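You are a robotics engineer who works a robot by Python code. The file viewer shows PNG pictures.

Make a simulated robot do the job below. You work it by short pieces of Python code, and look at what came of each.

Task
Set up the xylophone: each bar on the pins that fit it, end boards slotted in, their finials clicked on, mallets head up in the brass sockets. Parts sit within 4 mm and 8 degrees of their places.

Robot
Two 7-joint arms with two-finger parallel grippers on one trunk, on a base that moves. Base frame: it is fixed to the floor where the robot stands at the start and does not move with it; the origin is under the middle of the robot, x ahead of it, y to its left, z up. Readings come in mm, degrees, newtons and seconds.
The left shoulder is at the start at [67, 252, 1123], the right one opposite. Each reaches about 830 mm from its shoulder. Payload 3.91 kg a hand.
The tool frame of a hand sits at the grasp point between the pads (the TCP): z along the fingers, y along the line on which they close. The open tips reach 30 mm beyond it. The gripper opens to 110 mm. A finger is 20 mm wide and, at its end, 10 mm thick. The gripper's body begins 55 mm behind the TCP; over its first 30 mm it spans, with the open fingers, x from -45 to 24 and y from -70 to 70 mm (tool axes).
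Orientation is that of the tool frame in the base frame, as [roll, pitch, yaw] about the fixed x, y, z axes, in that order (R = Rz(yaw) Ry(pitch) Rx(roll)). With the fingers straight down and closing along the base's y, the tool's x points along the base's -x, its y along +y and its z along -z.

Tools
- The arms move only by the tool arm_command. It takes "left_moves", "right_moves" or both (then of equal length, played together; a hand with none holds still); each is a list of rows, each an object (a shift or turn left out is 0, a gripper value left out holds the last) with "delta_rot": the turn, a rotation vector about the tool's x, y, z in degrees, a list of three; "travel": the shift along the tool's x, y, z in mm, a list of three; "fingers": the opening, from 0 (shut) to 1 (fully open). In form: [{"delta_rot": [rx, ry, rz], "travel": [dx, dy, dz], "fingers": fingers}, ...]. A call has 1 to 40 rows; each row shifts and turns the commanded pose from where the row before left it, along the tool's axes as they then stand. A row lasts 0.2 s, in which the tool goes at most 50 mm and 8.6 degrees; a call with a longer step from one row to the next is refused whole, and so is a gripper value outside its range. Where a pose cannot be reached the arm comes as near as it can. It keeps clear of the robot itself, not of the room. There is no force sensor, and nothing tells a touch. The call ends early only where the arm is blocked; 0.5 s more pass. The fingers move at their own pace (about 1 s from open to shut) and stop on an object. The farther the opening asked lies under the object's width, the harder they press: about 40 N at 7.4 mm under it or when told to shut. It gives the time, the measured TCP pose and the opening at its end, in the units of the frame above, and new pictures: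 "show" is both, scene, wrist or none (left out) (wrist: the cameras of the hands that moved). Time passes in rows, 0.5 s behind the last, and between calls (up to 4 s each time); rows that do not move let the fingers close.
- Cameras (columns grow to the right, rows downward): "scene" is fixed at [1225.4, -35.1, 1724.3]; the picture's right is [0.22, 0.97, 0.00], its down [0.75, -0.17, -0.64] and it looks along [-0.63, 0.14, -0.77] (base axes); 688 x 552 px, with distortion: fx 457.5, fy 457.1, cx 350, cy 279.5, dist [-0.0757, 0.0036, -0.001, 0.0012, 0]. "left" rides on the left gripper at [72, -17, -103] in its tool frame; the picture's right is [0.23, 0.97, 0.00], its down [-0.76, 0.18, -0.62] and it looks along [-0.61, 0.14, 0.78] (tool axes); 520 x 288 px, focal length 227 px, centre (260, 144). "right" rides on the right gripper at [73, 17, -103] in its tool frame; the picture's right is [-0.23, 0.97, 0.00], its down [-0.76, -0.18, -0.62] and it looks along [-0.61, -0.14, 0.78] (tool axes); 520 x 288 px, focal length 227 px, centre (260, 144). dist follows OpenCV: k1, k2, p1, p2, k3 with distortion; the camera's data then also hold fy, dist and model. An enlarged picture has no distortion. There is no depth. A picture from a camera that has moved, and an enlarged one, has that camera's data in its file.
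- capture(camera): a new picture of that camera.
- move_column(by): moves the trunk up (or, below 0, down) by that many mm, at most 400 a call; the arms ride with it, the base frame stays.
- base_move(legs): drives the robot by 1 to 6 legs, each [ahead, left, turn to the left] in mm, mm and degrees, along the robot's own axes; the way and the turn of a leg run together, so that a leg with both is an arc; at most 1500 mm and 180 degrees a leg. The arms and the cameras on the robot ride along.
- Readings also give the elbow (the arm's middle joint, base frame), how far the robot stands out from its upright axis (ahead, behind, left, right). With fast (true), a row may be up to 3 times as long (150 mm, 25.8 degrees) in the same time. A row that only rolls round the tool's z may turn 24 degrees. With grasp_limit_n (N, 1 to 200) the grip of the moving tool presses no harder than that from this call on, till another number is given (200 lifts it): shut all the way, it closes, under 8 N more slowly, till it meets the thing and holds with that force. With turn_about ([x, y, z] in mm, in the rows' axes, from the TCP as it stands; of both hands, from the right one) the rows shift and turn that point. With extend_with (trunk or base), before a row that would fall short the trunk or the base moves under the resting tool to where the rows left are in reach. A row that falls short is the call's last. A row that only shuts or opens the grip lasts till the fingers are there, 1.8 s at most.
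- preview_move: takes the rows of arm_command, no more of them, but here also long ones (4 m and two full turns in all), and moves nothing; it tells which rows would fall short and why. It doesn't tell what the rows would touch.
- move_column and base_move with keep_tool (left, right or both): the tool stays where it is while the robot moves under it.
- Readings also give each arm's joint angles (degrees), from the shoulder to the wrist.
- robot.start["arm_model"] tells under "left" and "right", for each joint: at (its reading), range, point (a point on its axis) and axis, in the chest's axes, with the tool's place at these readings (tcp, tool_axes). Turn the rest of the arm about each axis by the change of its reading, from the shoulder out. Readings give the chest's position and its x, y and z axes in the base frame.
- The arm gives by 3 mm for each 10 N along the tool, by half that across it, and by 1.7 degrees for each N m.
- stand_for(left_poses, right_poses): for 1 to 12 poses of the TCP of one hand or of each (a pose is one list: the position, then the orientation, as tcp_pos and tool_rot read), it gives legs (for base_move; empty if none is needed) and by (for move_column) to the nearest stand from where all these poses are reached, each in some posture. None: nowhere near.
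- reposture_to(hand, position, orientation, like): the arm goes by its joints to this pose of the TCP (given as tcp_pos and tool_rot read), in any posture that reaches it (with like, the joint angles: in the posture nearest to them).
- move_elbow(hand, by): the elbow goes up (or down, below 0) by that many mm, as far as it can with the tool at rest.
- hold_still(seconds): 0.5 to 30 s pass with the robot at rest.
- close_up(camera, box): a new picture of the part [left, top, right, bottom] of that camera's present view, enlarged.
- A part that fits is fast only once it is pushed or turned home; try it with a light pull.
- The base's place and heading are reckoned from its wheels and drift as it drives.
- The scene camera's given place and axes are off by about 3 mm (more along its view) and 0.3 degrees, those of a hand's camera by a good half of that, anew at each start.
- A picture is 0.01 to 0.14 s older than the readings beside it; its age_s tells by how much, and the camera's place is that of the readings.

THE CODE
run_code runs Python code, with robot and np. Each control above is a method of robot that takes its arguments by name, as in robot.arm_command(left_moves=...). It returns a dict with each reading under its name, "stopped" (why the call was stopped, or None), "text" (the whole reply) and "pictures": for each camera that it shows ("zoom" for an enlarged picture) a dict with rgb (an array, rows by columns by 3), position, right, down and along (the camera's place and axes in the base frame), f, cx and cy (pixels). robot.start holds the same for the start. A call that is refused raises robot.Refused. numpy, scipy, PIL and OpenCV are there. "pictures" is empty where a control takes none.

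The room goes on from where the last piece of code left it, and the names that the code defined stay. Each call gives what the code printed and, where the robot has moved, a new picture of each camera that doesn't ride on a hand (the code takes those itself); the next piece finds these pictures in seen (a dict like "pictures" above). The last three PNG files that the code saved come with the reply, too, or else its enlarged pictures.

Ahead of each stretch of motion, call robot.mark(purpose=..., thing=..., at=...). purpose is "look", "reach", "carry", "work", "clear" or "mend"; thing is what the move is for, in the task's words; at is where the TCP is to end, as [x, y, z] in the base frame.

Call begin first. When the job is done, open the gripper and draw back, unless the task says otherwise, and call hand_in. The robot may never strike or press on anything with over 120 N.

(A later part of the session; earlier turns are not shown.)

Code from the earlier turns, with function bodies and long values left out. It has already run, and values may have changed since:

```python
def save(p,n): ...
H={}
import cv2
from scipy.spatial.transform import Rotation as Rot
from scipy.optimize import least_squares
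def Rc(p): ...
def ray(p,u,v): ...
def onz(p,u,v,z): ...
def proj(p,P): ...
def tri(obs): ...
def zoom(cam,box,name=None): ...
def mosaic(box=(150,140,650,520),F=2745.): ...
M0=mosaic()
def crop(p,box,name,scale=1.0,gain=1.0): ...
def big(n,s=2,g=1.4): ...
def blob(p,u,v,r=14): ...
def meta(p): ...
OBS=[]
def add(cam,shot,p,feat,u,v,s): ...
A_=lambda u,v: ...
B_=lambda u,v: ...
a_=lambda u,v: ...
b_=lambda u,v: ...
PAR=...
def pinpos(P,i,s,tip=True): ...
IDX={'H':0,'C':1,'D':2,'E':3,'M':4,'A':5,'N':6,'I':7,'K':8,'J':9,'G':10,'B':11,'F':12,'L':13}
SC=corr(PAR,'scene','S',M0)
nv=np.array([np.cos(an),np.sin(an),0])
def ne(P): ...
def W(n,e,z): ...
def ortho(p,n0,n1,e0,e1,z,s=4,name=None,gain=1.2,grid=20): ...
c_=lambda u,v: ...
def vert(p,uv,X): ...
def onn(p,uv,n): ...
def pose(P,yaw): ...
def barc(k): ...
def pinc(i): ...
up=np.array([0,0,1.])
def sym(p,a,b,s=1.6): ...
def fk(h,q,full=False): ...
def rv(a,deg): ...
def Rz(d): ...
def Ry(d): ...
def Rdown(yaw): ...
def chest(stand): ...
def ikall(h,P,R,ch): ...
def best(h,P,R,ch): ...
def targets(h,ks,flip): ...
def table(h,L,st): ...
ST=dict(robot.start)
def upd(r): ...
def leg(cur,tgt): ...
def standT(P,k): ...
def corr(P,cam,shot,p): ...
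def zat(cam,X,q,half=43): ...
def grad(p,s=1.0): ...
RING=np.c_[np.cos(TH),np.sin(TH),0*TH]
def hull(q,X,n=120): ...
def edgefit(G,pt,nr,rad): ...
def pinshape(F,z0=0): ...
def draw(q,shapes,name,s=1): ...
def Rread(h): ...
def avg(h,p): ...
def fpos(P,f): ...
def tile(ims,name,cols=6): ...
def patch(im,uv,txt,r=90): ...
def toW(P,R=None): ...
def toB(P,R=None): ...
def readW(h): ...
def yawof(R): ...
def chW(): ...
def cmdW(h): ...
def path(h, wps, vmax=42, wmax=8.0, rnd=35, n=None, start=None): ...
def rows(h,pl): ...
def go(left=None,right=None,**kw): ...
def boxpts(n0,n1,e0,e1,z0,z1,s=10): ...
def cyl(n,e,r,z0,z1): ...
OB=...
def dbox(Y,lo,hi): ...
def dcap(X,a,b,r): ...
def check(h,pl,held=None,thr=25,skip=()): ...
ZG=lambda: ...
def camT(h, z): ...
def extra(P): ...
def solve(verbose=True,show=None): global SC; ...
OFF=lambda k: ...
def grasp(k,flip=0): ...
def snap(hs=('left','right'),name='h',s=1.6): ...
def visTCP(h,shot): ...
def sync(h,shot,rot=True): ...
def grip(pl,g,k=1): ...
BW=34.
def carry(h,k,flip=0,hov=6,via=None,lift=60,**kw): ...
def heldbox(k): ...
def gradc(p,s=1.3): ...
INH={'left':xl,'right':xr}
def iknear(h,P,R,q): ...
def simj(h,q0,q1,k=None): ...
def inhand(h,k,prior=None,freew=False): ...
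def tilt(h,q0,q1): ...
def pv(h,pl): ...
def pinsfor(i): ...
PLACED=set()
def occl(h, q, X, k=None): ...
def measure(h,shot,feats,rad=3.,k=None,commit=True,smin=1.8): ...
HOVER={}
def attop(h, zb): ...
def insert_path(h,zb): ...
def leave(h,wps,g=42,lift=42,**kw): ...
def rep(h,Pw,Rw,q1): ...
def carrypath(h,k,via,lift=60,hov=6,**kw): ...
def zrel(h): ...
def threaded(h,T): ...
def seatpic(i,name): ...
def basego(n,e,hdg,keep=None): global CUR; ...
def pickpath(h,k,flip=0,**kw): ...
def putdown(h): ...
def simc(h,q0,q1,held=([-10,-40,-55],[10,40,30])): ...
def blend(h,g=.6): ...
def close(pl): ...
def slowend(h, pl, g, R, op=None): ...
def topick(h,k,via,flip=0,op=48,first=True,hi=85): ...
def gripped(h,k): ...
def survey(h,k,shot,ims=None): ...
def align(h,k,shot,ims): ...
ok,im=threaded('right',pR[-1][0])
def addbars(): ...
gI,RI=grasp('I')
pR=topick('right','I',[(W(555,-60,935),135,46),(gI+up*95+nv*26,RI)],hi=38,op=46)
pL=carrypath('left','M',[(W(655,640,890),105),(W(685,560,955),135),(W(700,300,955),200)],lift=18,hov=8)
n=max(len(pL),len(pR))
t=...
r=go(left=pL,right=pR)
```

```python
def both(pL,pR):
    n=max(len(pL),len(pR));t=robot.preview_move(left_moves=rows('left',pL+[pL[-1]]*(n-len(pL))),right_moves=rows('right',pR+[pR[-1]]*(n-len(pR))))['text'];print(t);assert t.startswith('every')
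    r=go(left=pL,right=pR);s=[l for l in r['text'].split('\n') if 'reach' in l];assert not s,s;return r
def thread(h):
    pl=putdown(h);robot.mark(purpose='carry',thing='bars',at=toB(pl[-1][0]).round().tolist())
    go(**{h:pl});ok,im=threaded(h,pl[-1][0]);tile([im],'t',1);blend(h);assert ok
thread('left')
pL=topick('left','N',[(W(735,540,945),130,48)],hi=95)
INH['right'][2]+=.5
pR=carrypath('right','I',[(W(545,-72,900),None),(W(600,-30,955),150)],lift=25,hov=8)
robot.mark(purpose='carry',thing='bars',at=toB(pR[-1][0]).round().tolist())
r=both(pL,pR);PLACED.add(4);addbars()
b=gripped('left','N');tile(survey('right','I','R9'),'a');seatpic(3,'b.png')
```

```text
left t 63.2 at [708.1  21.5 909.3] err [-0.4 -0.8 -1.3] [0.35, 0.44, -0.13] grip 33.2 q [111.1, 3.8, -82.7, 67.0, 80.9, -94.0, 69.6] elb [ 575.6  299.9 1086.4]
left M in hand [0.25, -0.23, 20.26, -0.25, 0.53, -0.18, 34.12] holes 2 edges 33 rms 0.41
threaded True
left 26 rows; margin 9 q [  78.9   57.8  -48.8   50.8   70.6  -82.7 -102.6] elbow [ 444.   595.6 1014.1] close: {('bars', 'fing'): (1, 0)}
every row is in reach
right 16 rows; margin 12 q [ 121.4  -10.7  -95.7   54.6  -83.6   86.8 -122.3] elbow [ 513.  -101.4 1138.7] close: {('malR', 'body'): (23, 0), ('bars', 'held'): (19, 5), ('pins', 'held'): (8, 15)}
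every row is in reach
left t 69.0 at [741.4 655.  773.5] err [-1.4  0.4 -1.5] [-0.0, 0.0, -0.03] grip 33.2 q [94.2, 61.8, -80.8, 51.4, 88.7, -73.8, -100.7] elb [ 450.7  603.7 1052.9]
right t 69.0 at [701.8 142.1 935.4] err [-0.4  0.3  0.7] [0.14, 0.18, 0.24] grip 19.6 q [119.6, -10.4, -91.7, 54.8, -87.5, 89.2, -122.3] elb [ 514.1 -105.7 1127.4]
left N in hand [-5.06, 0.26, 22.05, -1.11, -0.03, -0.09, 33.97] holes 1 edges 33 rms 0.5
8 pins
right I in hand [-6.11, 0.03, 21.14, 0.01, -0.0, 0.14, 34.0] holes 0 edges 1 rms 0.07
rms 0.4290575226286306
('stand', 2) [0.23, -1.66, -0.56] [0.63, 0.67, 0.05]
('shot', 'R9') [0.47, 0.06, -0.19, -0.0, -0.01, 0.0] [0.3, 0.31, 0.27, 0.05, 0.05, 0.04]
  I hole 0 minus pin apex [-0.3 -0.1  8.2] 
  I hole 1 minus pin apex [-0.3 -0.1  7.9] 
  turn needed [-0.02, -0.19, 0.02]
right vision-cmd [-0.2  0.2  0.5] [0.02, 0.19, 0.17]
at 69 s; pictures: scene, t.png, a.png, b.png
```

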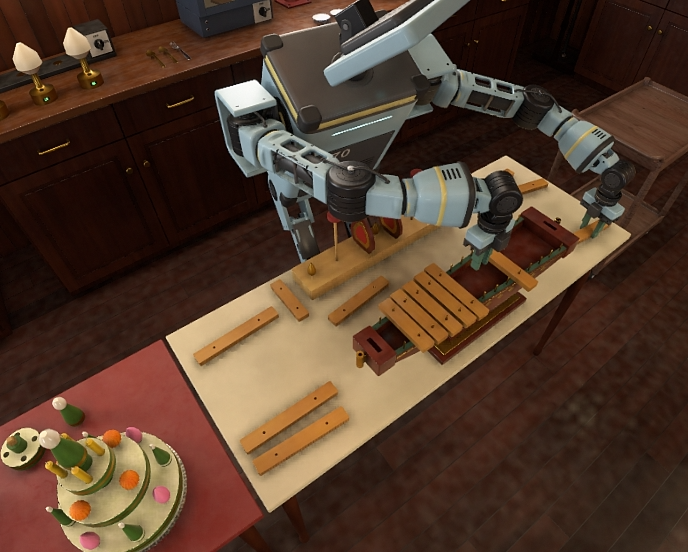

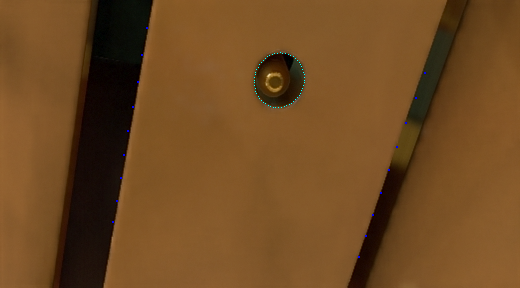

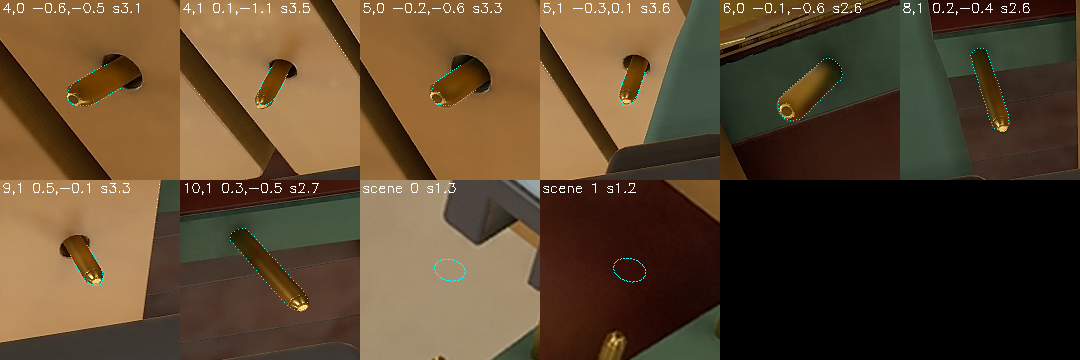

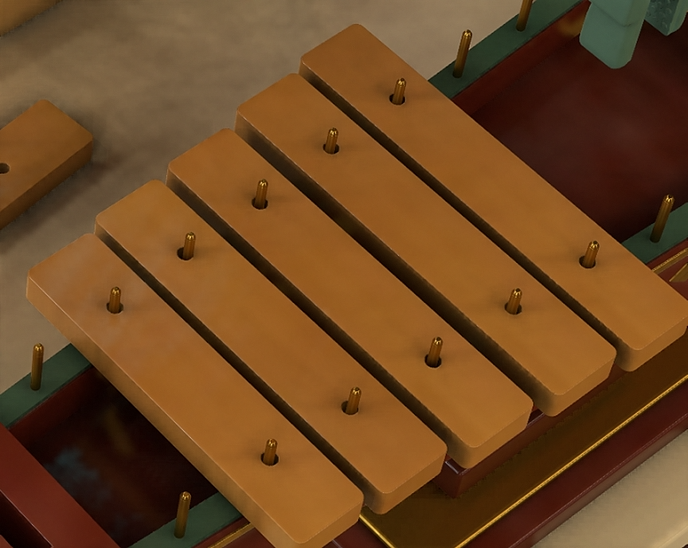

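```python
M1=mosaic((290,160,450,340));S1=corr(PAR,'scene','S',M1)
a=ortho(SC,430,580,-220,80,754.2,4);b=ortho(S1,430,580,-220,80,754.2,4);tile([a,b],'a',1)
zoom('scene',[290,160,440,300],'b')
```

```text
at 69 s; pictures: a.png, b.png
```

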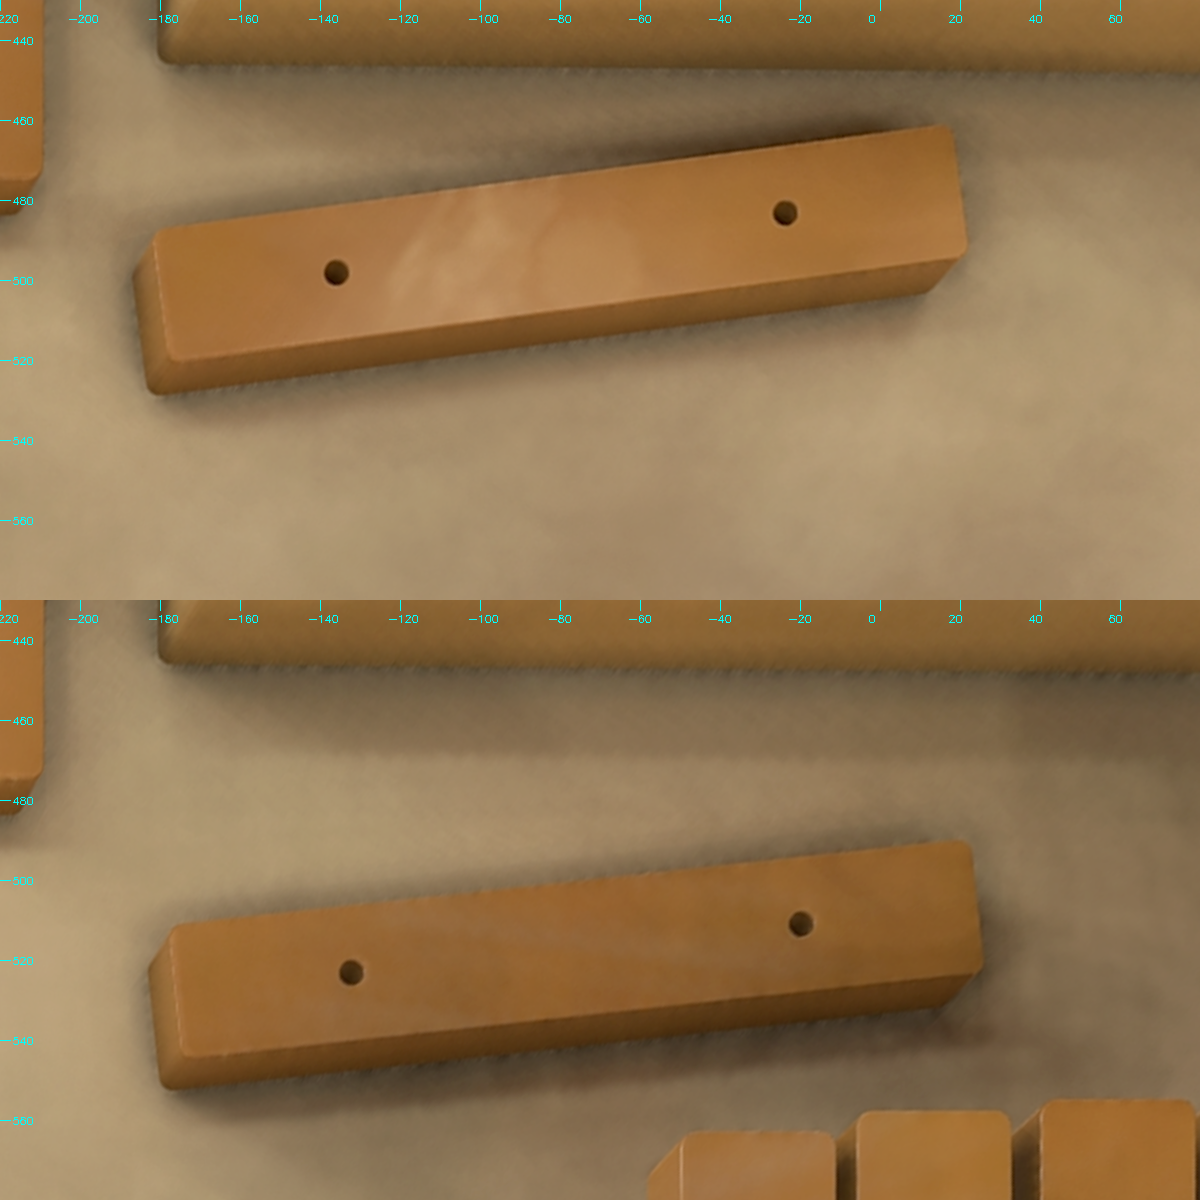

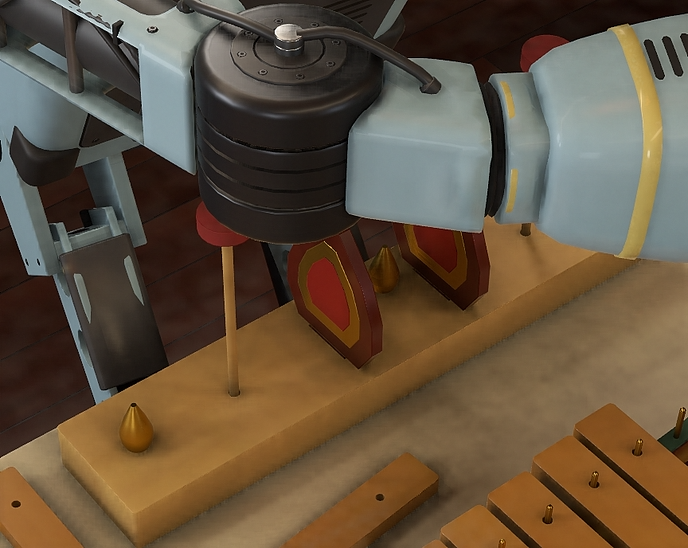

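```python
OBS[:]=[o for o in OBS if not(o[3][0]=='hole' and o[3][1]=='I')]
G1=grad(M1)
for i,(n_,e_) in enumerate([(523,-132),(511,-20)]):
    X=W(n_,e_,754.2);pt,nr=hull(S1,X+RING*3.1);d,sc=edgefit(G1,pt,nr,6);add('scene','S',M1,('hole','I',i),*(proj(S1,X)+d),.7);PAR[('hole','I',i)]=onz(S1,*(proj(S1,X)+d),754.2)[:2]
GZ=18.5
def grasp(k,flip=0):
    c,a=barc(k);R=Rdown(a+flip);return c+up*GZ+R[:,0]*OFF(k),R
def gripped(h,k):
    assert 32<ST[h+'_grip_width']<35,'grip';blend(h);H[h]=robot.capture(camera=h)['pictures'][h];INH[h],b=inhand(h,k,np.array([-OFF(k),0,GZ,0,0,0,BW]));INH[h][2]+=.4;return b
_survey=survey
def survey(h,k,shot,ims=None):
    assert 32<ST[h+'_grip_width']<35,'bar lost';return _survey(h,k,shot,ims)
gI,RI=grasp('I');print(ne(gI),yawof(RI))
pR=topick('right','I',[(W(560,-50,940),135,46),(gI+up*110+nv*5,RI)],hi=45,op=46,first=False)
pL=carrypath('left','N',[(W(742,650,890),112),(W(725,570,955),140),(W(708,320,955),200)],lift=30,hov=8)
robot.mark(purpose='mend',thing='bars',at=toB(gI).round().tolist())
r=both(pL,pR)
b=gripped('right','I');tile(survey('left','N','L8'),'a');snap()
```

```text
[516.4 -69.4 772.5] 121.17353525717579
right 20 rows; margin 15 q [ 105.9   35.4 -106.1  119.  -110.6   75.1  -15.8] elbow [ 439.6 -354.6 1051.5] close: {}
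every row is in reach
left 22 rows; margin 19 q [ 130.3   16.9 -107.    83.2  103.4  -78.3   70.5] elbow [ 574.9  376.9 1180.9] close: {('pins', 'held'): (8, 21), ('bars', 'held'): (21, 21)}
every row is in reach
left t 73.8 at [703.8 103.7 937.1] err [0.5 1.8 1.5] [0.04, -0.31, 0.14] grip 33.2 q [112.9, 18.4, -81.1, 83.6, 83.9, -96.3, 71.8] elb [ 576.4  384.3 1094.3]
right t 73.8 at [517.6 -68.9 773.5] err [1.2 0.5 1. ] [-0.03, -0.14, -0.03] grip 33.0 q [106.9, 35.1, -107.0, 118.9, -110.3, 74.5, -15.3] elb [ 442.9 -352.6 1055.3]
right I in hand [-6.36, 0.22, 17.72, 0.03, 0.08, -0.3, 34.02] holes 1 edges 34 rms 0.49
6 pins
left N in hand [-4.79, 0.04, 19.95, -0.11, 0.08, -0.3, 34.04] holes 1 edges 33 rms 0.54
rms 0.4302511537525241
('stand', 2) [0.23, -1.65, -0.56] [0.62, 0.66, 0.05]
('shot', 'L8') [0.04, 0.03, 0.41, -0.01, -0.01, 0.01] [0.29, 0.3, 0.28, 0.05, 0.05, 0.04]
  N hole 0 minus pin apex [ 0.2  0.2 11.1] scene says [ 0.3 -0.3] = 0.4 lower
  N hole 1 minus pin apex [ 0.2  1.  11.6] scene says [ 0.2 -0.6] = 0.7 lower
  turn needed [0.17, 0.36, -0.41]
left vision-cmd [0.3 1.  1.5] [-0.15, -0.39, 0.16]
at 74 s; pictures: scene, a.png, h.png
```

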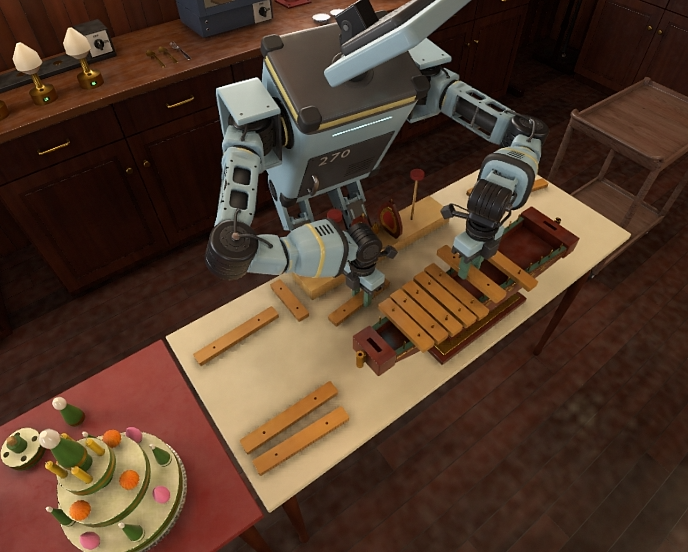

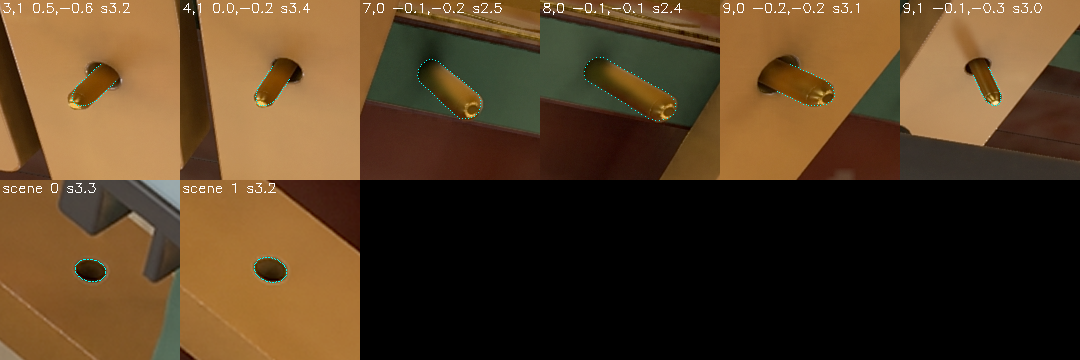

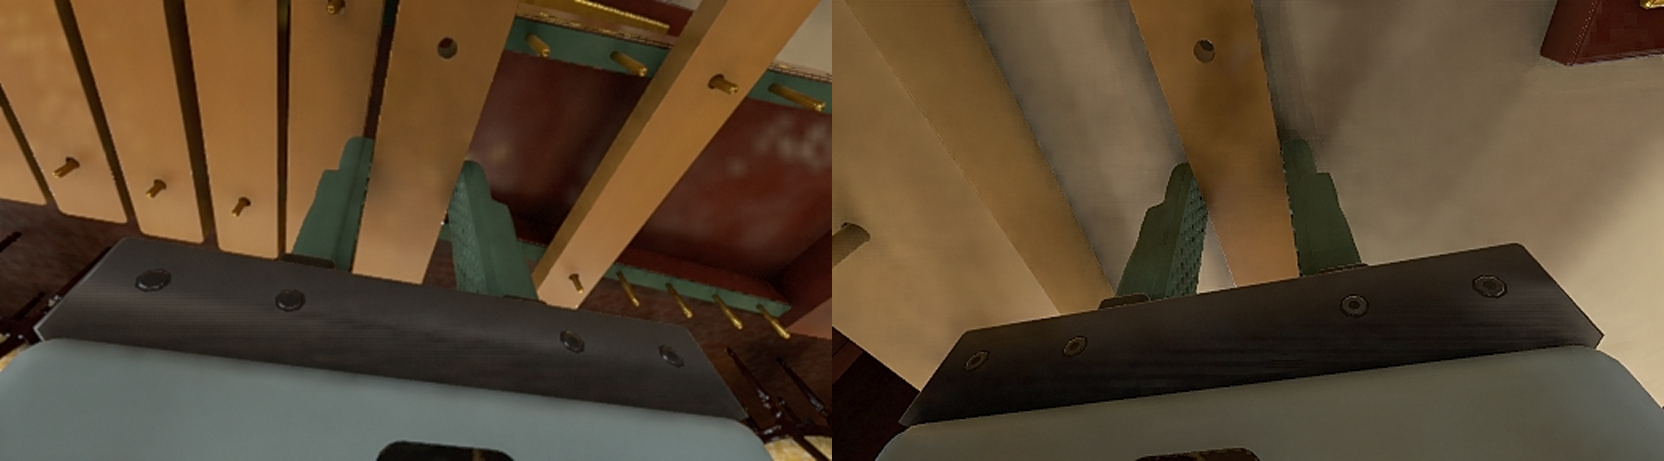

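```python
def full(u,v,z):
    x,y=cv2.undistortPoints(np.array([[(u,v)]],float),np.array([[457.5,0,350],[0,457.1,279.5],[0,0,1]]),np.array([-0.0757,0.0036,-0.001,0.0012,0]))[0,0];return onz(SC,SC['cx']+SC['f']*x,SC['cy']+SC['f']*y,z)
print('cabinet foot',full(20,312,0),full(180,250,0),'counter edge',full(0,138,900),full(250,62,900))
thread('left')
pL=topick('left','L',[(W(640,430,945),150,48)],hi=100)
pR=carrypath('right','I',[(W(545,-68,900),None),(W(600,-30,955),150)],lift=40,hov=7,vmax=36,rnd=45)
robot.mark(purpose='carry',thing='bars',at=toB(pR[-1][0]).round().tolist())
r=both(pL,pR);PLACED.add(6);addbars()
b=gripped('left','L');tile(survey('right','I','R10'),'a');snap()
```

```text
cabinet foot [ -330.7 -1333.7     0. ] [-579.  -557.1    0. ] counter edge [-330.2 -928.6  900. ] [-661.5  -36.1  900. ]
left t 75.0 at [703.1 101.6 909.1] err [-0.3 -0.5 -1.5] [0.03, 0.17, -0.0] grip 33.2 q [111.2, 18.2, -83.4, 82.9, 82.9, -93.8, 71.0] elb [ 576.7  383.3 1084. ]
left N in hand [-4.71, -0.16, 19.54, -0.34, 0.08, -0.23, 34.06] holes 1 edges 33 rms 0.44
threaded True
left 25 rows; margin 13 q [ 69.6 105.3 -82.7 111.4  86.3 -48.5 -88.2] elbow [ 253.   679.5 1167.2] close: {('bars', 'fing'): (1, 0)}
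every row is in reach
right 18 rows; margin 12 q [ 123.6  -10.9  -99.8   54.9  -79.3   84.2 -122.4] elbow [ 513.  -100.5 1145.9] close: {('bars', 'held'): (22, 6), ('pins', 'held'): (7, 17)}
every row is in reach
left t 80.6 at [481.4 647.3 774.8] err [0.2 0.9 2.3] [-0.1, -0.02, 0.04] grip 33.1 q [95.4, 105.7, -102.0, 111.4, 82.8, -56.3, -89.4] elb [ 230.5  679.8 1139.1]
right t 80.6 at [701.5 141.5 929.7] err [-0.5 -0.5 -0.9] [-0.1, -0.27, 0.24] grip 33.0 q [119.5, -10.4, -92.7, 55.3, -87.4, 88.4, -121.8] elb [ 513.9 -103.1 1125.5]
left L in hand [-21.36, 0.11, 21.99, -0.86, -0.11, 0.11, 33.96] holes 1 edges 33 rms 0.69
6 pins
right I in hand [-6.46, 0.13, 17.75, -0.99, -0.01, -0.09, 34.01] holes 1 edges 32 rms 0.53
rms 0.4430972281276937
('stand', 2) [0.23, -1.72, -0.55] [0.62, 0.66, 0.05]
('shot', 'R10') [-0.22, -0.09, -0.55, -0.01, -0.0, 0.02] [0.28, 0.29, 0.28, 0.05, 0.05, 0.04]
  I hole 0 minus pin apex [-0.6 -0.2  5.3] scene says [-0.2  0.3] = -0.3 lower
  I hole 1 minus pin apex [-0.6  0.2  5.5] scene says [-0.  0.] = -0.1 lower
  turn needed [0.13, 0.19, -0.2]
right vision-cmd [-0.7 -0.1 -1.4] [-0.13, -0.19, 0.15]
at 81 s; pictures: scene, t.png, a.png, h.png
```

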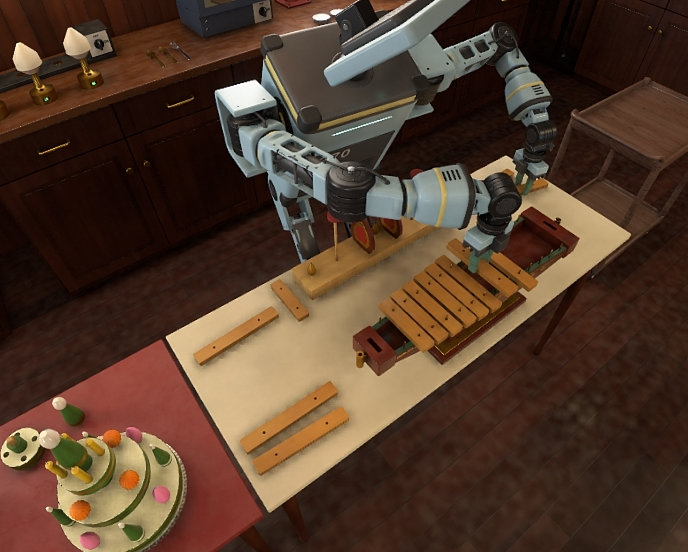

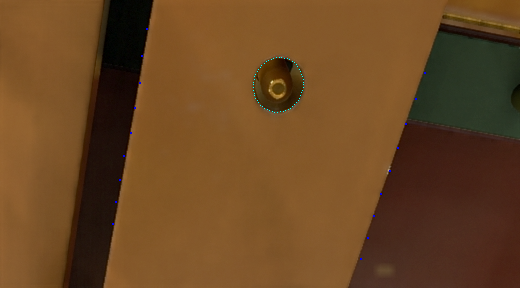

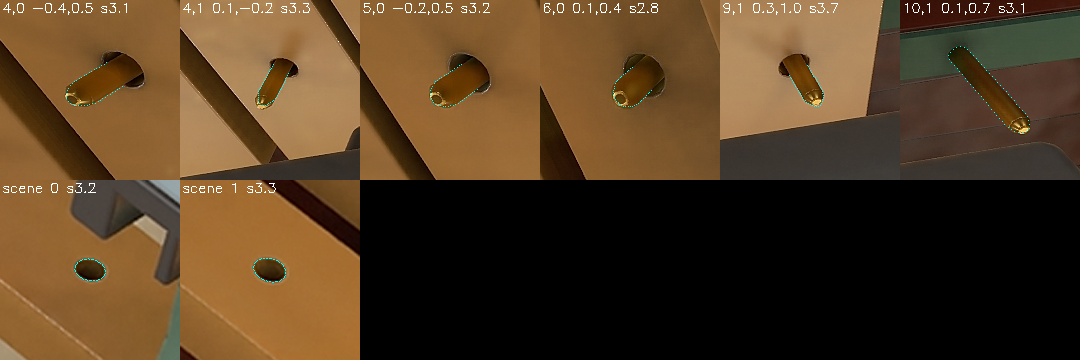

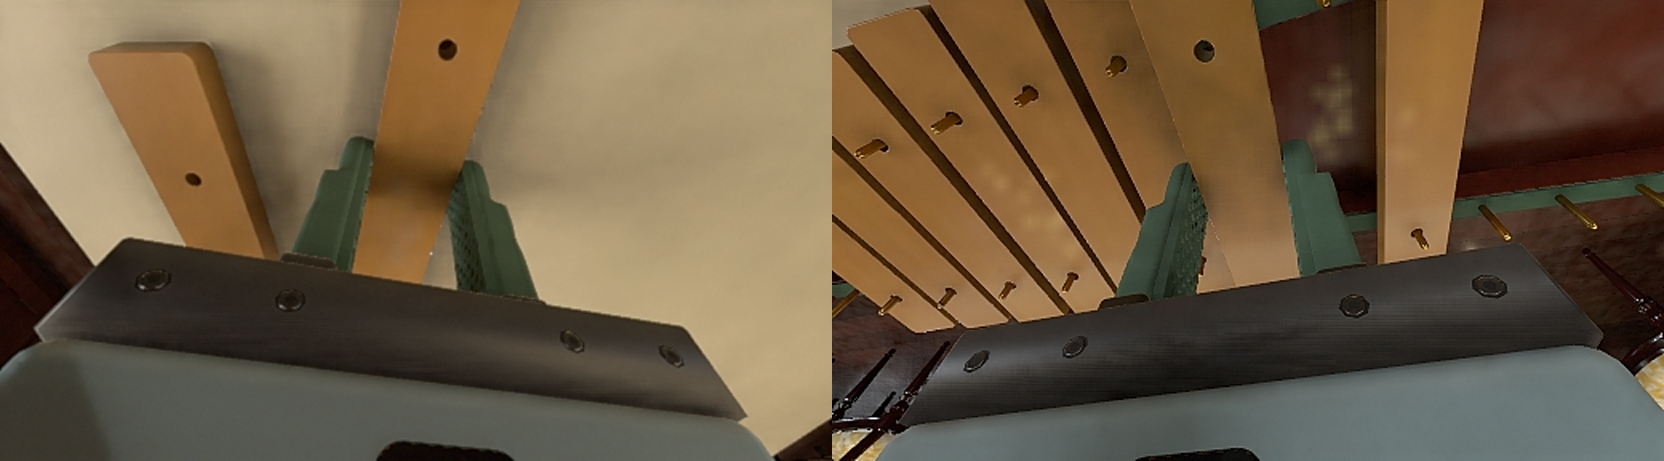

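```python
thread('right')
pR=topick('right','B',[(W(600,-230,940),160,48),(W(500,-345,890),120)],hi=55)
pL=carrypath('left','L',[(W(560,640,890),106),(W(630,560,957),150)],lift=25,hov=8,vmax=34,rnd=45,wmax=6.5)
robot.mark(purpose='carry',thing='bars',at=toB(pL[-1][0]).round().tolist())
r=both(pL,pR);PLACED.add(7);addbars()
b=gripped('right','B');tile(survey('left','L','L9'),'a');snap()
```

```text
right t 81.9 at [703.3 141.7 911.2] err [ 1.4 -0.4  0.5] [-0.03, 0.31, -0.41] grip 33.0 q [117.7, -10.7, -93.4, 54.1, -88.1, 87.1, -122.2] elb [ 514.6 -103.9 1113.2]
right I in hand [-6.27, 0.2, 16.88, -0.92, 0.05, -0.09, 34.04] holes 1 edges 34 rms 0.4
threaded True
right 27 rows; margin -20 q [ 164.2   91.2 -166.7  122.7 -108.5   65.1  -63.4] elbow [ 162.3 -484.6 1100.4] close: {('bars', 'fing'): (2, 0)}
every row is in reach
left 23 rows; margin 4 q [  89.1   55.2  -50.1  104.2   77.4 -108.3   48.5] elbow [ 470.3  582.5 1035.8] close: {('blkL', 'held'): (13, 8), ('pins', 'held'): (8, 22)}
every row is in reach
left t 87.7 at [687.2 381.2 934.9] err [ 0.5 -0.9 -1.1] [-0.03, 0.54, -0.25] grip 33.1 q [110.5, 60.3, -79.4, 103.8, 87.4, -95.1, 50.1] elb [ 469.5  596.  1100.7]
right t 87.7 at [ 416.1 -377.1  772.7] err [-0.1 -0.6  0.2] [0.18, -0.13, 0.28] grip 32.9 q [99.6, 90.3, -102.9, 122.5, -108.1, 63.6, -63.6] elb [ 165.  -484.9 1105.2]
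right B in hand [-14.67, -0.02, 17.76, 0.16, 0.09, 0.3, 34.02] holes 1 edges 34 rms 0.27
2 pins
left L in hand [-21.28, -0.49, 21.61, -0.11, 0.12, 0.35, 34.02] holes 1 edges 34 rms 0.24
rms 0.4434217969070578
('stand', 2) [0.19, -1.71, -0.55] [0.62, 0.65, 0.05]
('shot', 'L9') [-0.33, 0.5, -0.43, 0.01, 0.02, 0.01] [0.51, 0.35, 0.49, 0.05, 0.05, 0.05]
  L hole 0 minus pin apex [-0.1 -0.3  7.5] scene says [-0.5  0.8] = -0.7 lower
  L hole 1 minus pin apex [-0.1 -2.   6.8] scene says [ 1.6 -4.8] = 4.2 lower
  turn needed [0.02, -0.33, 0.67]
left vision-cmd [ 0.2 -0.7 -1.2] [0.01, 0.28, -0.28]
at 88 s; pictures: scene, t.png, a.png, h.png
```

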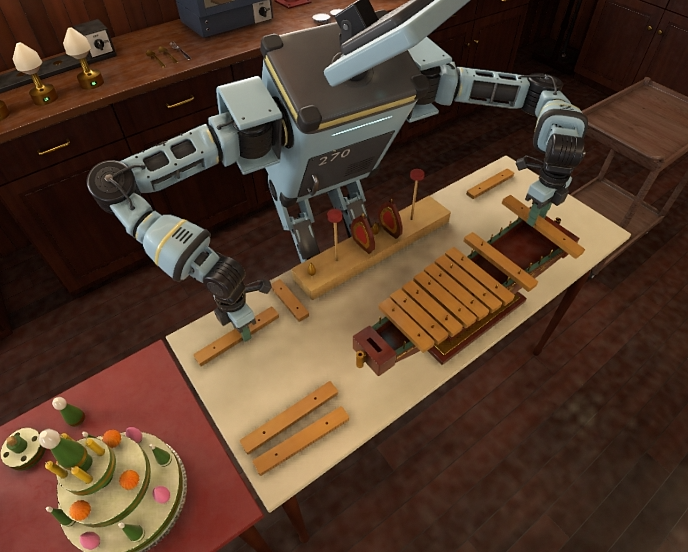

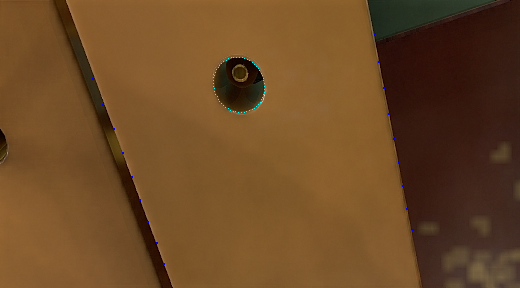

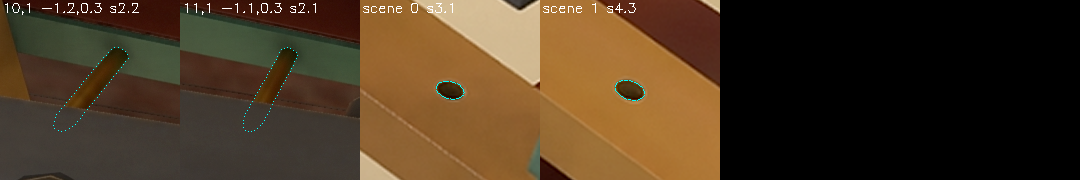

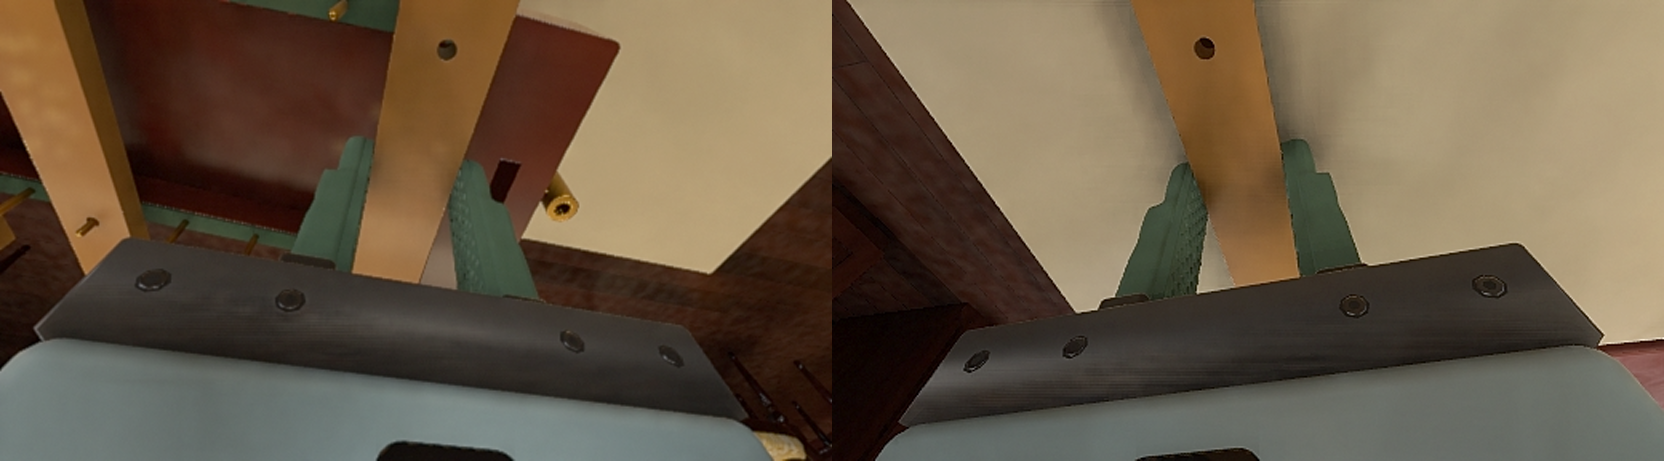

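```python
FIT={}
def Tb(x,L): return np.asarray(L,float)@Rot.from_rotvec(x[3:6],degrees=True).as_matrix().T+x[:3]
def inhand(h,k,prior=None,freew=False):
    s=81.77+4.49*IDX[k];x0=np.array([-OFF(k),0,GZ,0,0,0,BW]) if prior is None else prior.copy();side=-1 if h=='left' else 1;T=Tb
    q0=camT(h,H[h]);zs=[]
    for X in([42,0,21],[-5,0,21],[-42,0,21]):
        z=zat(h,np.array(X,float),q0,65);zs.append((camT(h,z),grad(z,1.3),gradc(z)))
    def inside(q,uv,m=12): return m<uv[0]<520-m and m<uv[1]<288-m
    x=x0.copy()
    for it,rad in enumerate((3.,1.)):
        hs=[];es=[];sh=[[],[],[]]
        for sg in(1,-1):
            X=T(x,[sg*s/2,0,0])
            if X[0]<-51: continue
            j=0 if sg>0 else 2
            q,G,_=zs[j];kk=q['f']/((X-q['position'])@q['along']);pt,nr=hull(q,T(x,np.array([sg*s/2,0,0])+RING*3.1));d,sc=edgefit(G,pt,nr,int(rad*kk)+1)
            if sc>1.5: hs.append((q,sg,proj(q,X)+d));sh[j].append((pt[::2]+d,(0,255,255)))
        for xx in np.r_[np.arange(-50,-14,3.),np.arange(16,58,3.)]:
            for sg in(1,-1):
                if xx<0 and sg==side: continue
                L=np.array([xx-x[0],sg*x[6]/2,.5]);X=T(x,L);j=0 if xx>25 else (1 if xx>-25 else 2);q,_,G=zs[j];uv=proj(q,X)
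                if not inside(q,uv): continue
                d=proj(q,T(x,L+[1,0,0]))-uv;d/=np.linalg.norm(d);nr=np.array([d[1],-d[0]]);kk=q['f']/((X-q['position'])@q['along'])
                t=np.arange(-rad*kk*.6,rad*kk*.6,.1);sc=0
                for o in np.arange(-4,5,2):
                    U=(uv+o*d)[None]+t[:,None]*nr-.5;U=U.astype(np.float32)[None]
                    g=cv2.remap(G[0],U[...,0],U[...,1],cv2.INTER_CUBIC)*nr[0]+cv2.remap(G[1],U[...,0],U[...,1],cv2.INTER_CUBIC)*nr[1];sc=sc+np.linalg.norm(g[0],axis=1)
                i=np.argmax(sc)
                if sc[i]>.08 and 0<i<len(t)-1: es.append((q,xx-x[0],sg,uv+t[i]*nr,nr));sh[j].append(((uv+t[i]*nr)[None]+np.array([[0,0],[1,0],[0,1],[1,1]]),(0,0,255)))
        def data(x,hs=hs,es=es):
            r=[(proj(q,T(x,[sg*s/2,0,0]))-uv)/.4 for q,sg,uv in hs]
            r.append([(proj(q,T(x,[a,sg*x[6]/2,.5]))-uv)@nr/2. for q,a,sg,uv,nr in es]);return np.concatenate(r)
        so=least_squares(lambda x:np.r_[(x-x0)/[3,2,1.,1.,.4,2,.1],data(x)],x,loss='soft_l1');x=so.x
    FIT[h]=data;print(h,k,'in hand',np.round(x,2).tolist(),'holes',len(hs),'edges',len(es),'rms',round(np.sqrt(np.mean(so.fun**2)),2))
    return x,[draw(zs[j][0],sh[j],None) for j in range(3)]
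def align(h,k,shot,ims):
    i=IDX[k];s=81.77+4.49*i;x=INH[h];P,R=visTCP(h,shot);so=[]
    for sg,sd in((1,0),(-1,1)):
        X=P+R@Tb(x,[sg*s/2,0,0])
        z=zat('scene',X,SC);q=corr(PAR,'scene','S',z);kk=q['f']/((X-q['position'])@q['along']);pt,nr=hull(q,X+RING*3.1);d,sc=edgefit(grad(z,1.),pt,nr,int(5*kk))
        ims.append(patch(draw(q,[(pt[::2]+d,(0,255,255))],None,2),(proj(q,X)+d)*2,f'scene {sd} s{sc:.1f}'))
        if sc>2.9: so.append((q,sg,proj(q,X)+d))
    if so:
        x0=np.array([x[0],0,x[2],0,0,0,BW])
        def res(y):
            Rr=Rot.from_rotvec(y[10:13],degrees=True).as_matrix()@R
            return np.concatenate([(y[:7]-x0)/[3,.3,2,.7,1.5,.3,.1],y[7:10]/.25,y[10:]/.05,FIT[h](y[:7])*.6]+[(proj(q,P+y[7:10]+Rr@Tb(y[:7],[sg*s/2,0,0]))-uv)/.3 for q,sg,uv in so])
        f=least_squares(res,np.r_[x,np.zeros(6)],loss='soft_l1');x=INH[h]=f.x[:7];print('  joint fit',x.round(2).tolist(),f.x[7:].round(2).tolist(),'scene res',f.fun[-2*len(so):])
    for sg,sd in((1,0),(-1,1)): print('  ',k,'hole',sd,'minus pin apex',ne(P+R@Tb(x,[sg*s/2,0,14])-pinpos(PAR,i,sd,False)-26.6*up))
    Rt=Rdown(np.degrees(PAR['xy'][2])+90);Rn=Rt@Rot.from_rotvec([0,-x[4],-x[5]],degrees=True).as_matrix()
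    print('  turn needed',Rot.from_matrix(Rn@R.T).as_rotvec(degrees=True).round(2).tolist());sync(h,shot);HOVER[h]=(k,Rn)
def attop(h,zb):
    k,Rn=HOVER[h];T=pinc(IDX[k]);T[2]=PAR['xy'][6]+zb;return T-Rn@Tb(INH[h]*[1,1,1,0,1,1,1],[0,0,14])
def ringobs(h,shot,f,radii,ims,rad=3):
    p0=avg(h,H[h]) if h!='scene' else M0;q0=corr(PAR,h,shot,p0);X=fpos(PAR,f);z=zat(h,X,q0,65);z['position']=p0['position'];q=corr(PAR,h,shot,z);kk=q['f']/((X-q['position'])@q['along'])
    a=[hull(q,X+RING*r_) for r_ in radii];pt,nr=np.concatenate([b[0] for b in a]),np.concatenate([b[1] for b in a]);d,sc=edgefit(grad(z,1.3),pt,nr,int(rad*kk));uv=proj(q,X)+d
    ims.append(patch(draw(q,[(pt[::2]+d,(0,255,255))],None),uv,f'{f[1]} {d[0]/kk:.1f},{d[1]/kk:.1f} s{sc:.1f}'));return (h,shot,meta(z),f,float(uv[0]),float(uv[1]),1.)
ims=[];o=ringobs('left','L9',('pt','sockL'),(4.6,10),ims)
a,o2=measure('left','L9',[('pin',9,1)],3,'L',commit=False);ims+=a
q0=corr(PAR,'left','L9',avg('left',H['left']));z=zat('left',pinpos(PAR,12,0),q0,65);z['position']=avg('left',H['left'])['position'];q=corr(PAR,'left','L9',z)
draw(q,[(hull(q,pinshape(pinpos(PAR,12,0,False)),300)[0],(0,255,255))],'b',2)
INH['left'],b=inhand('left','L',INH['left']*[1,0,1,0,0,0,1]);align('left','L','L9',ims);tile(ims,'a')
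```

```text
left L in hand [-21.35, -0.42, 21.94, -0.17, 0.16, 0.33, 34.05] holes 1 edges 33 rms 0.26
  joint fit [-21.15, 0.02, 24.0, -0.12, 2.41, -0.09, 34.02] [-0.02, -0.07, -0.07, -0.0, 0.0, -0.01] scene res [-0.4 -0.2  0.6  0.1]
   L hole 0 minus pin apex [-0.7 -0.4  8.3]
   L hole 1 minus pin apex [-0.9 -0.9  1.8]
  turn needed [1.0, -2.47, 0.23]
left vision-cmd [0. 0. 0.] [0.0, 0.0, 0.0]
at 88 s; pictures: b.png, a.png
```

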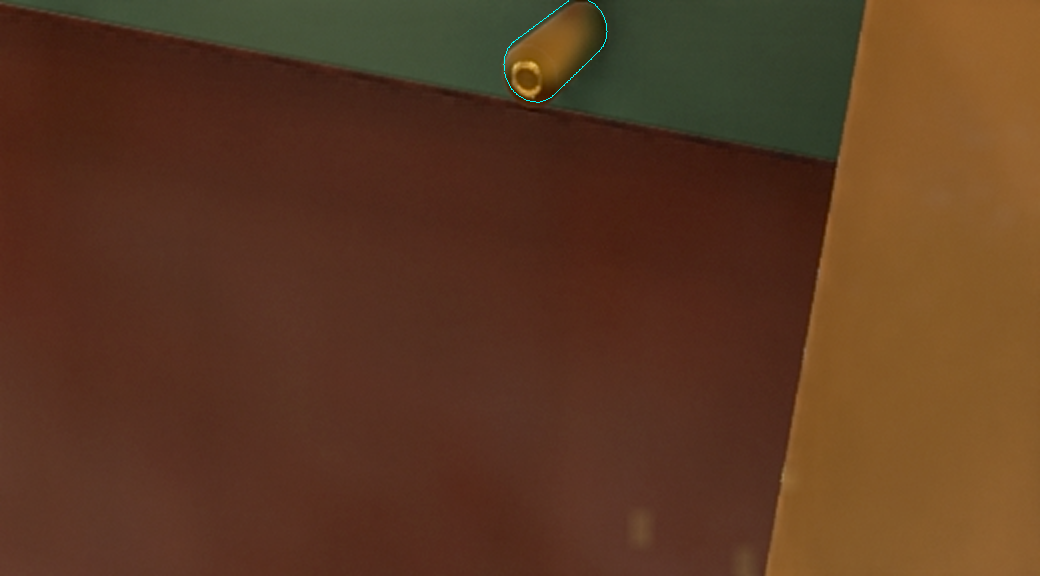

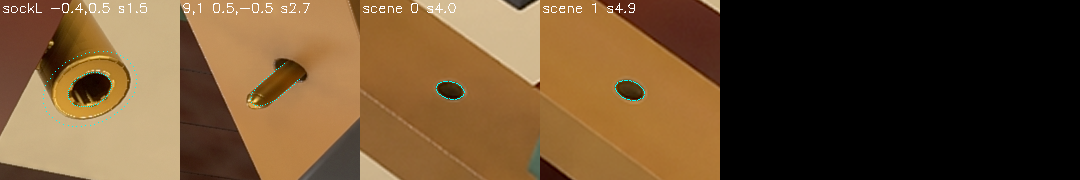

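```python
def zrel(h):
    i=IDX[HOVER[h][0]];x=INH[h];zf=x[2]+x[0]*np.tan(np.radians(x[4]))
    return 31.7-zf if (i-1 in PLACED or i+1 in PLACED) else (27.-zf if i in(0,13) else 1.2)
def threaded(h,T):
    k=HOVER[h][0];P,R=readW(h);old=INH[h].copy();H[h]=robot.capture(camera=h)['pictures'][h];x,b=inhand(h,k,old)
    s=81.77+4.49*IDX[k];z=zat('scene',pinpos(PAR,IDX[k],1),SC);q=corr(PAR,'scene','S',z)
    im=np.hstack([b[0],patch(draw(q,[],None,2),proj(q,pinpos(PAR,IDX[k],1))*2,'far',144)])
    ok=abs(P[2]-T[2])<3.2 and abs(x[2]-old[2])<3 and abs(x[4]-old[4])<1.5;print('threaded',ok);return ok,im
print(zrel('left'),ne(attop('left',31)),ne(cmdW('left')[0]))
thread('left')
```

```text
3.8962879095891445 [686.  382.2 933.1] [686.9 381.5 934.7]
left t 89.4 at [685.  382.1 907.7] err [-0.9 -0.1  1.7] [0.22, 0.23, -0.09] grip 33.1 q [107.1, 61.6, -80.1, 106.2, 83.0, -90.3, 51.1] elb [ 466.2  602.3 1089.8]
left L in hand [-21.1, -0.28, 23.36, -0.17, 2.47, 0.08, 34.04] holes 1 edges 33 rms 0.3
threaded True
at 89 s; pictures: scene, t.png
```

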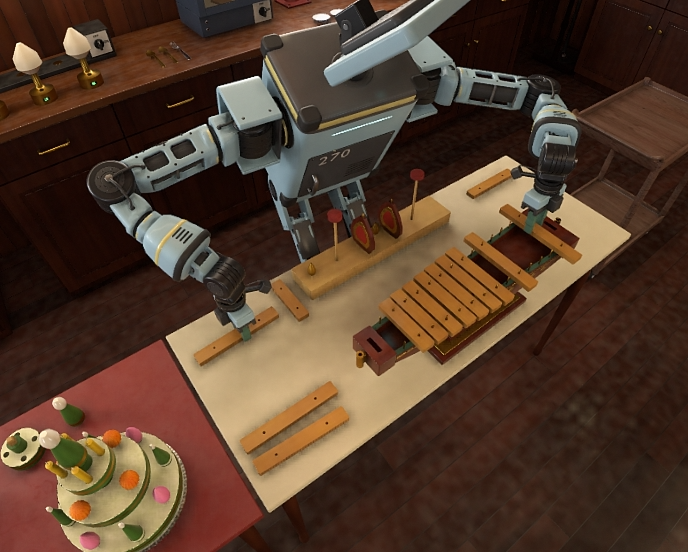

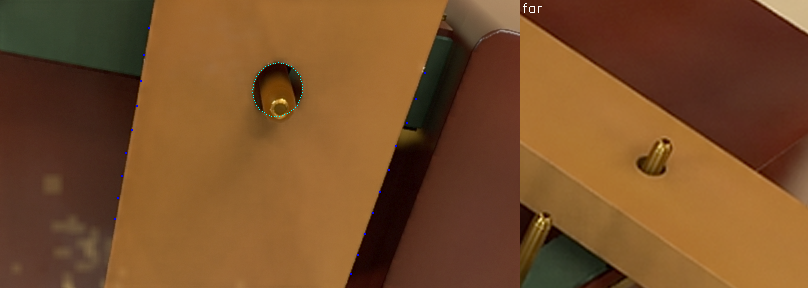

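```python
OFF=lambda k:15. if k=='B' else max(0,(81.8+4.48*IDX[k])/2-57)
pL=topick('left','K',[(W(560,520,930),Rdown(150),48)],hi=70)
robot.mark(purpose='reach',thing='bars',at=toB(pL[-1][0]).round().tolist())
r=go(left=pL);PLACED.add(13);addbars();b=gripped('left','K')
pL=carrypath('left','K',[(W(520,560,870),122),(W(590,440,957),155)],lift=25,hov=9,vmax=38,rnd=45);t=pv('left',pL);print(t);assert t.startswith('every')
robot.mark(purpose='carry',thing='bars',at=toB(pL[-1][0]).round().tolist())
r=go(left=pL);print([l for l in r['text'].split('\n') if 'reach' in l])
tile(survey('left','K','L10'),'a');snap()
```

```text
left 22 rows; margin 9 q [ 49.8 114.3 -79.9 129.9  68.7 -33.3 -53.2] elbow [ 251.3  666.  1225. ] close: {('blkL', 'fing'): (3, 0)}
every row is in reach
left t 94.3 at [395.9 591.8 771.8] err [ 0.4 -0.5 -0.7] [-0.13, 0.05, 0.2] grip 33.2 q [96.4, 116.4, -111.1, 130.1, 68.9, -53.2, -63.9] elb [ 171.6  673.  1151.9]
left K in hand [-0.95, 0.04, 18.21, -0.57, -0.04, 0.17, 34.01] holes 1 edges 33 rms 0.54
left 20 rows; margin 12 q [ 134.4   28.1 -112.5   91.2  104.4  -75.4   65.7] elbow [ 557.9  442.7 1193.3] close: {('blkL', 'held'): (17, 7), ('bars', 'held'): (3, 7), ('pins', 'held'): (9, 19), ('bars', 'fing'): (24, 19)}
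every row is in reach
left t 98.8 at [707.3 182.  933. ] err [ 0.  -0.2 -0.2] [-0.05, -0.13, -0.05] grip 19.9 q [114.0, 30.8, -84.1, 91.6, 86.6, -93.8, 67.8] elb [ 561.6  454.3 1101.9]
[]
Traceback (most recent call last):
  File "code61", line 8, in <module>
    tile(survey('left','K','L10'),'a');snap()
         ~~~~~~^^^^^^^^^^^^^^^^^^
  File "code56", line 12, in survey
    assert 32<ST[h+'_grip_width']<35,'bar lost';return _survey(h,k,shot,ims)
           ^^^^^^^^^^^^^^^^^^^^^^^^^
AssertionError: bar lost
at 99 s; pictures: scene, 528_zoom.png, 529_zoom.png, 530_zoom.png
```

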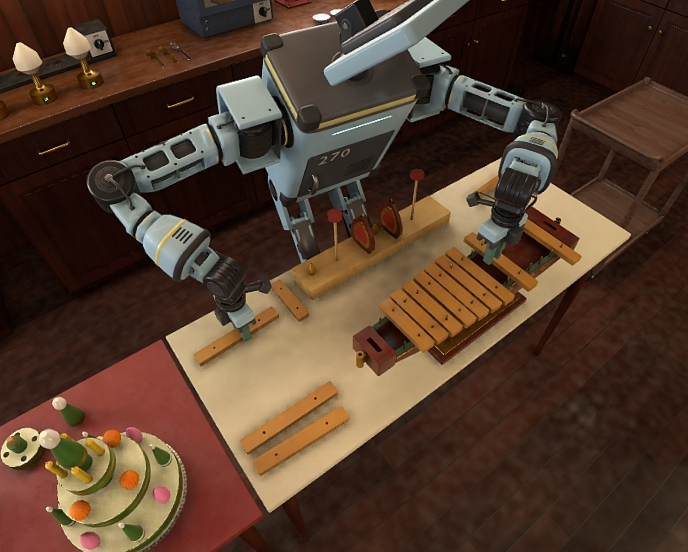

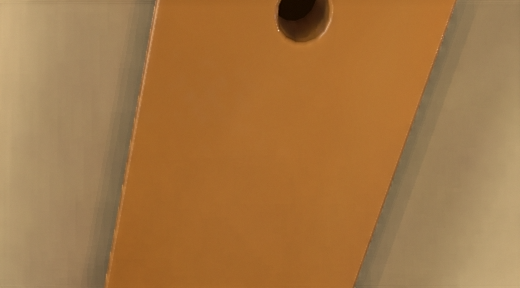

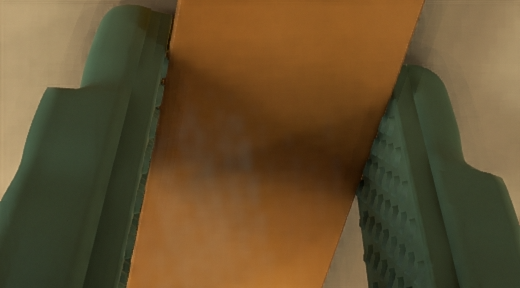

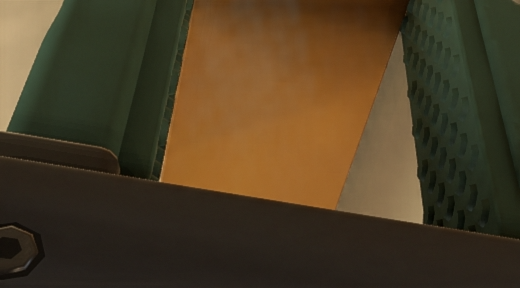

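```python
print([repr(float(p[2])) for p in pL]);print([ne(p[0]).round(1).tolist() for p in pL[:8]]);print(r['text'])
M2=mosaic((440,150,600,300));S2=corr(PAR,'scene','S',M2)
a=ortho(SC,340,480,440,740,754.2,4);b=ortho(S2,340,480,440,740,754.2,4);tile([a,b],'a',1)
zoom('scene',[440,160,600,300],'b');snap()
```

```text
['19.999999999999996', '19.999999999999996', '19.999999999999996', '19.999999999999996', '19.999999999999996', '19.999999999999996', '19.999999999999996', '19.999999999999996', '19.999999999999996', '19.999999999999996', '19.999999999999996', '19.999999999999996', '19.999999999999996', '19.999999999999996', '19.999999999999996', '19.999999999999996', '19.999999999999996', '19.999999999999996', '19.999999999999996', '20.0']
[[396.4, 591.8, 779.2], [406.7, 589.1, 795.4], [429.4, 583.3, 816.7], [460.1, 575.4, 834.9], [490.6, 567.2, 853.0], [516.6, 553.2, 871.5], [536.4, 531.6, 890.5], [552.1, 505.0, 909.9]]
t: 98.8
left_tcp_pos: [561.0, 470.1, 933.0]
left_tool_rot: [-179.9, 0.1, -154.5]
left_grip_width: 19.9
left_joint angles: [114.0, 30.8, -84.1, 91.6, 86.6, -93.8, 67.8]
left_elbow: [312.1, 653.0, 1101.9]
right_tcp_pos: [539.3, -159.9, 772.7]
right_tool_rot: [179.8, -0.1, 118.2]
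right_grip_width: 33.3
right_joint angles: [99.5, 90.2, -103.0, 122.3, -108.1, 63.4, -63.6]
right_elbow: [360.4, -363.5, 1107.9]
left joints allow a turn about the tool's z of: [240.0, -100.0]
trunk travel left (down, up): [-385.0, 129.0]
robot x, y, heading: [89.0, 160.0, 18.2]
stands out: [595.0, 296.0, 466.0, 651.0]
chest position: [135.7, 176.7, 1131.9]
chest axes: [[0.8379, 0.277, -0.4702], [-0.3139, 0.9494, 0.0], [0.4465, 0.1476, 0.8825]]
at 99 s; pictures: a.png, b.png, h.png
```

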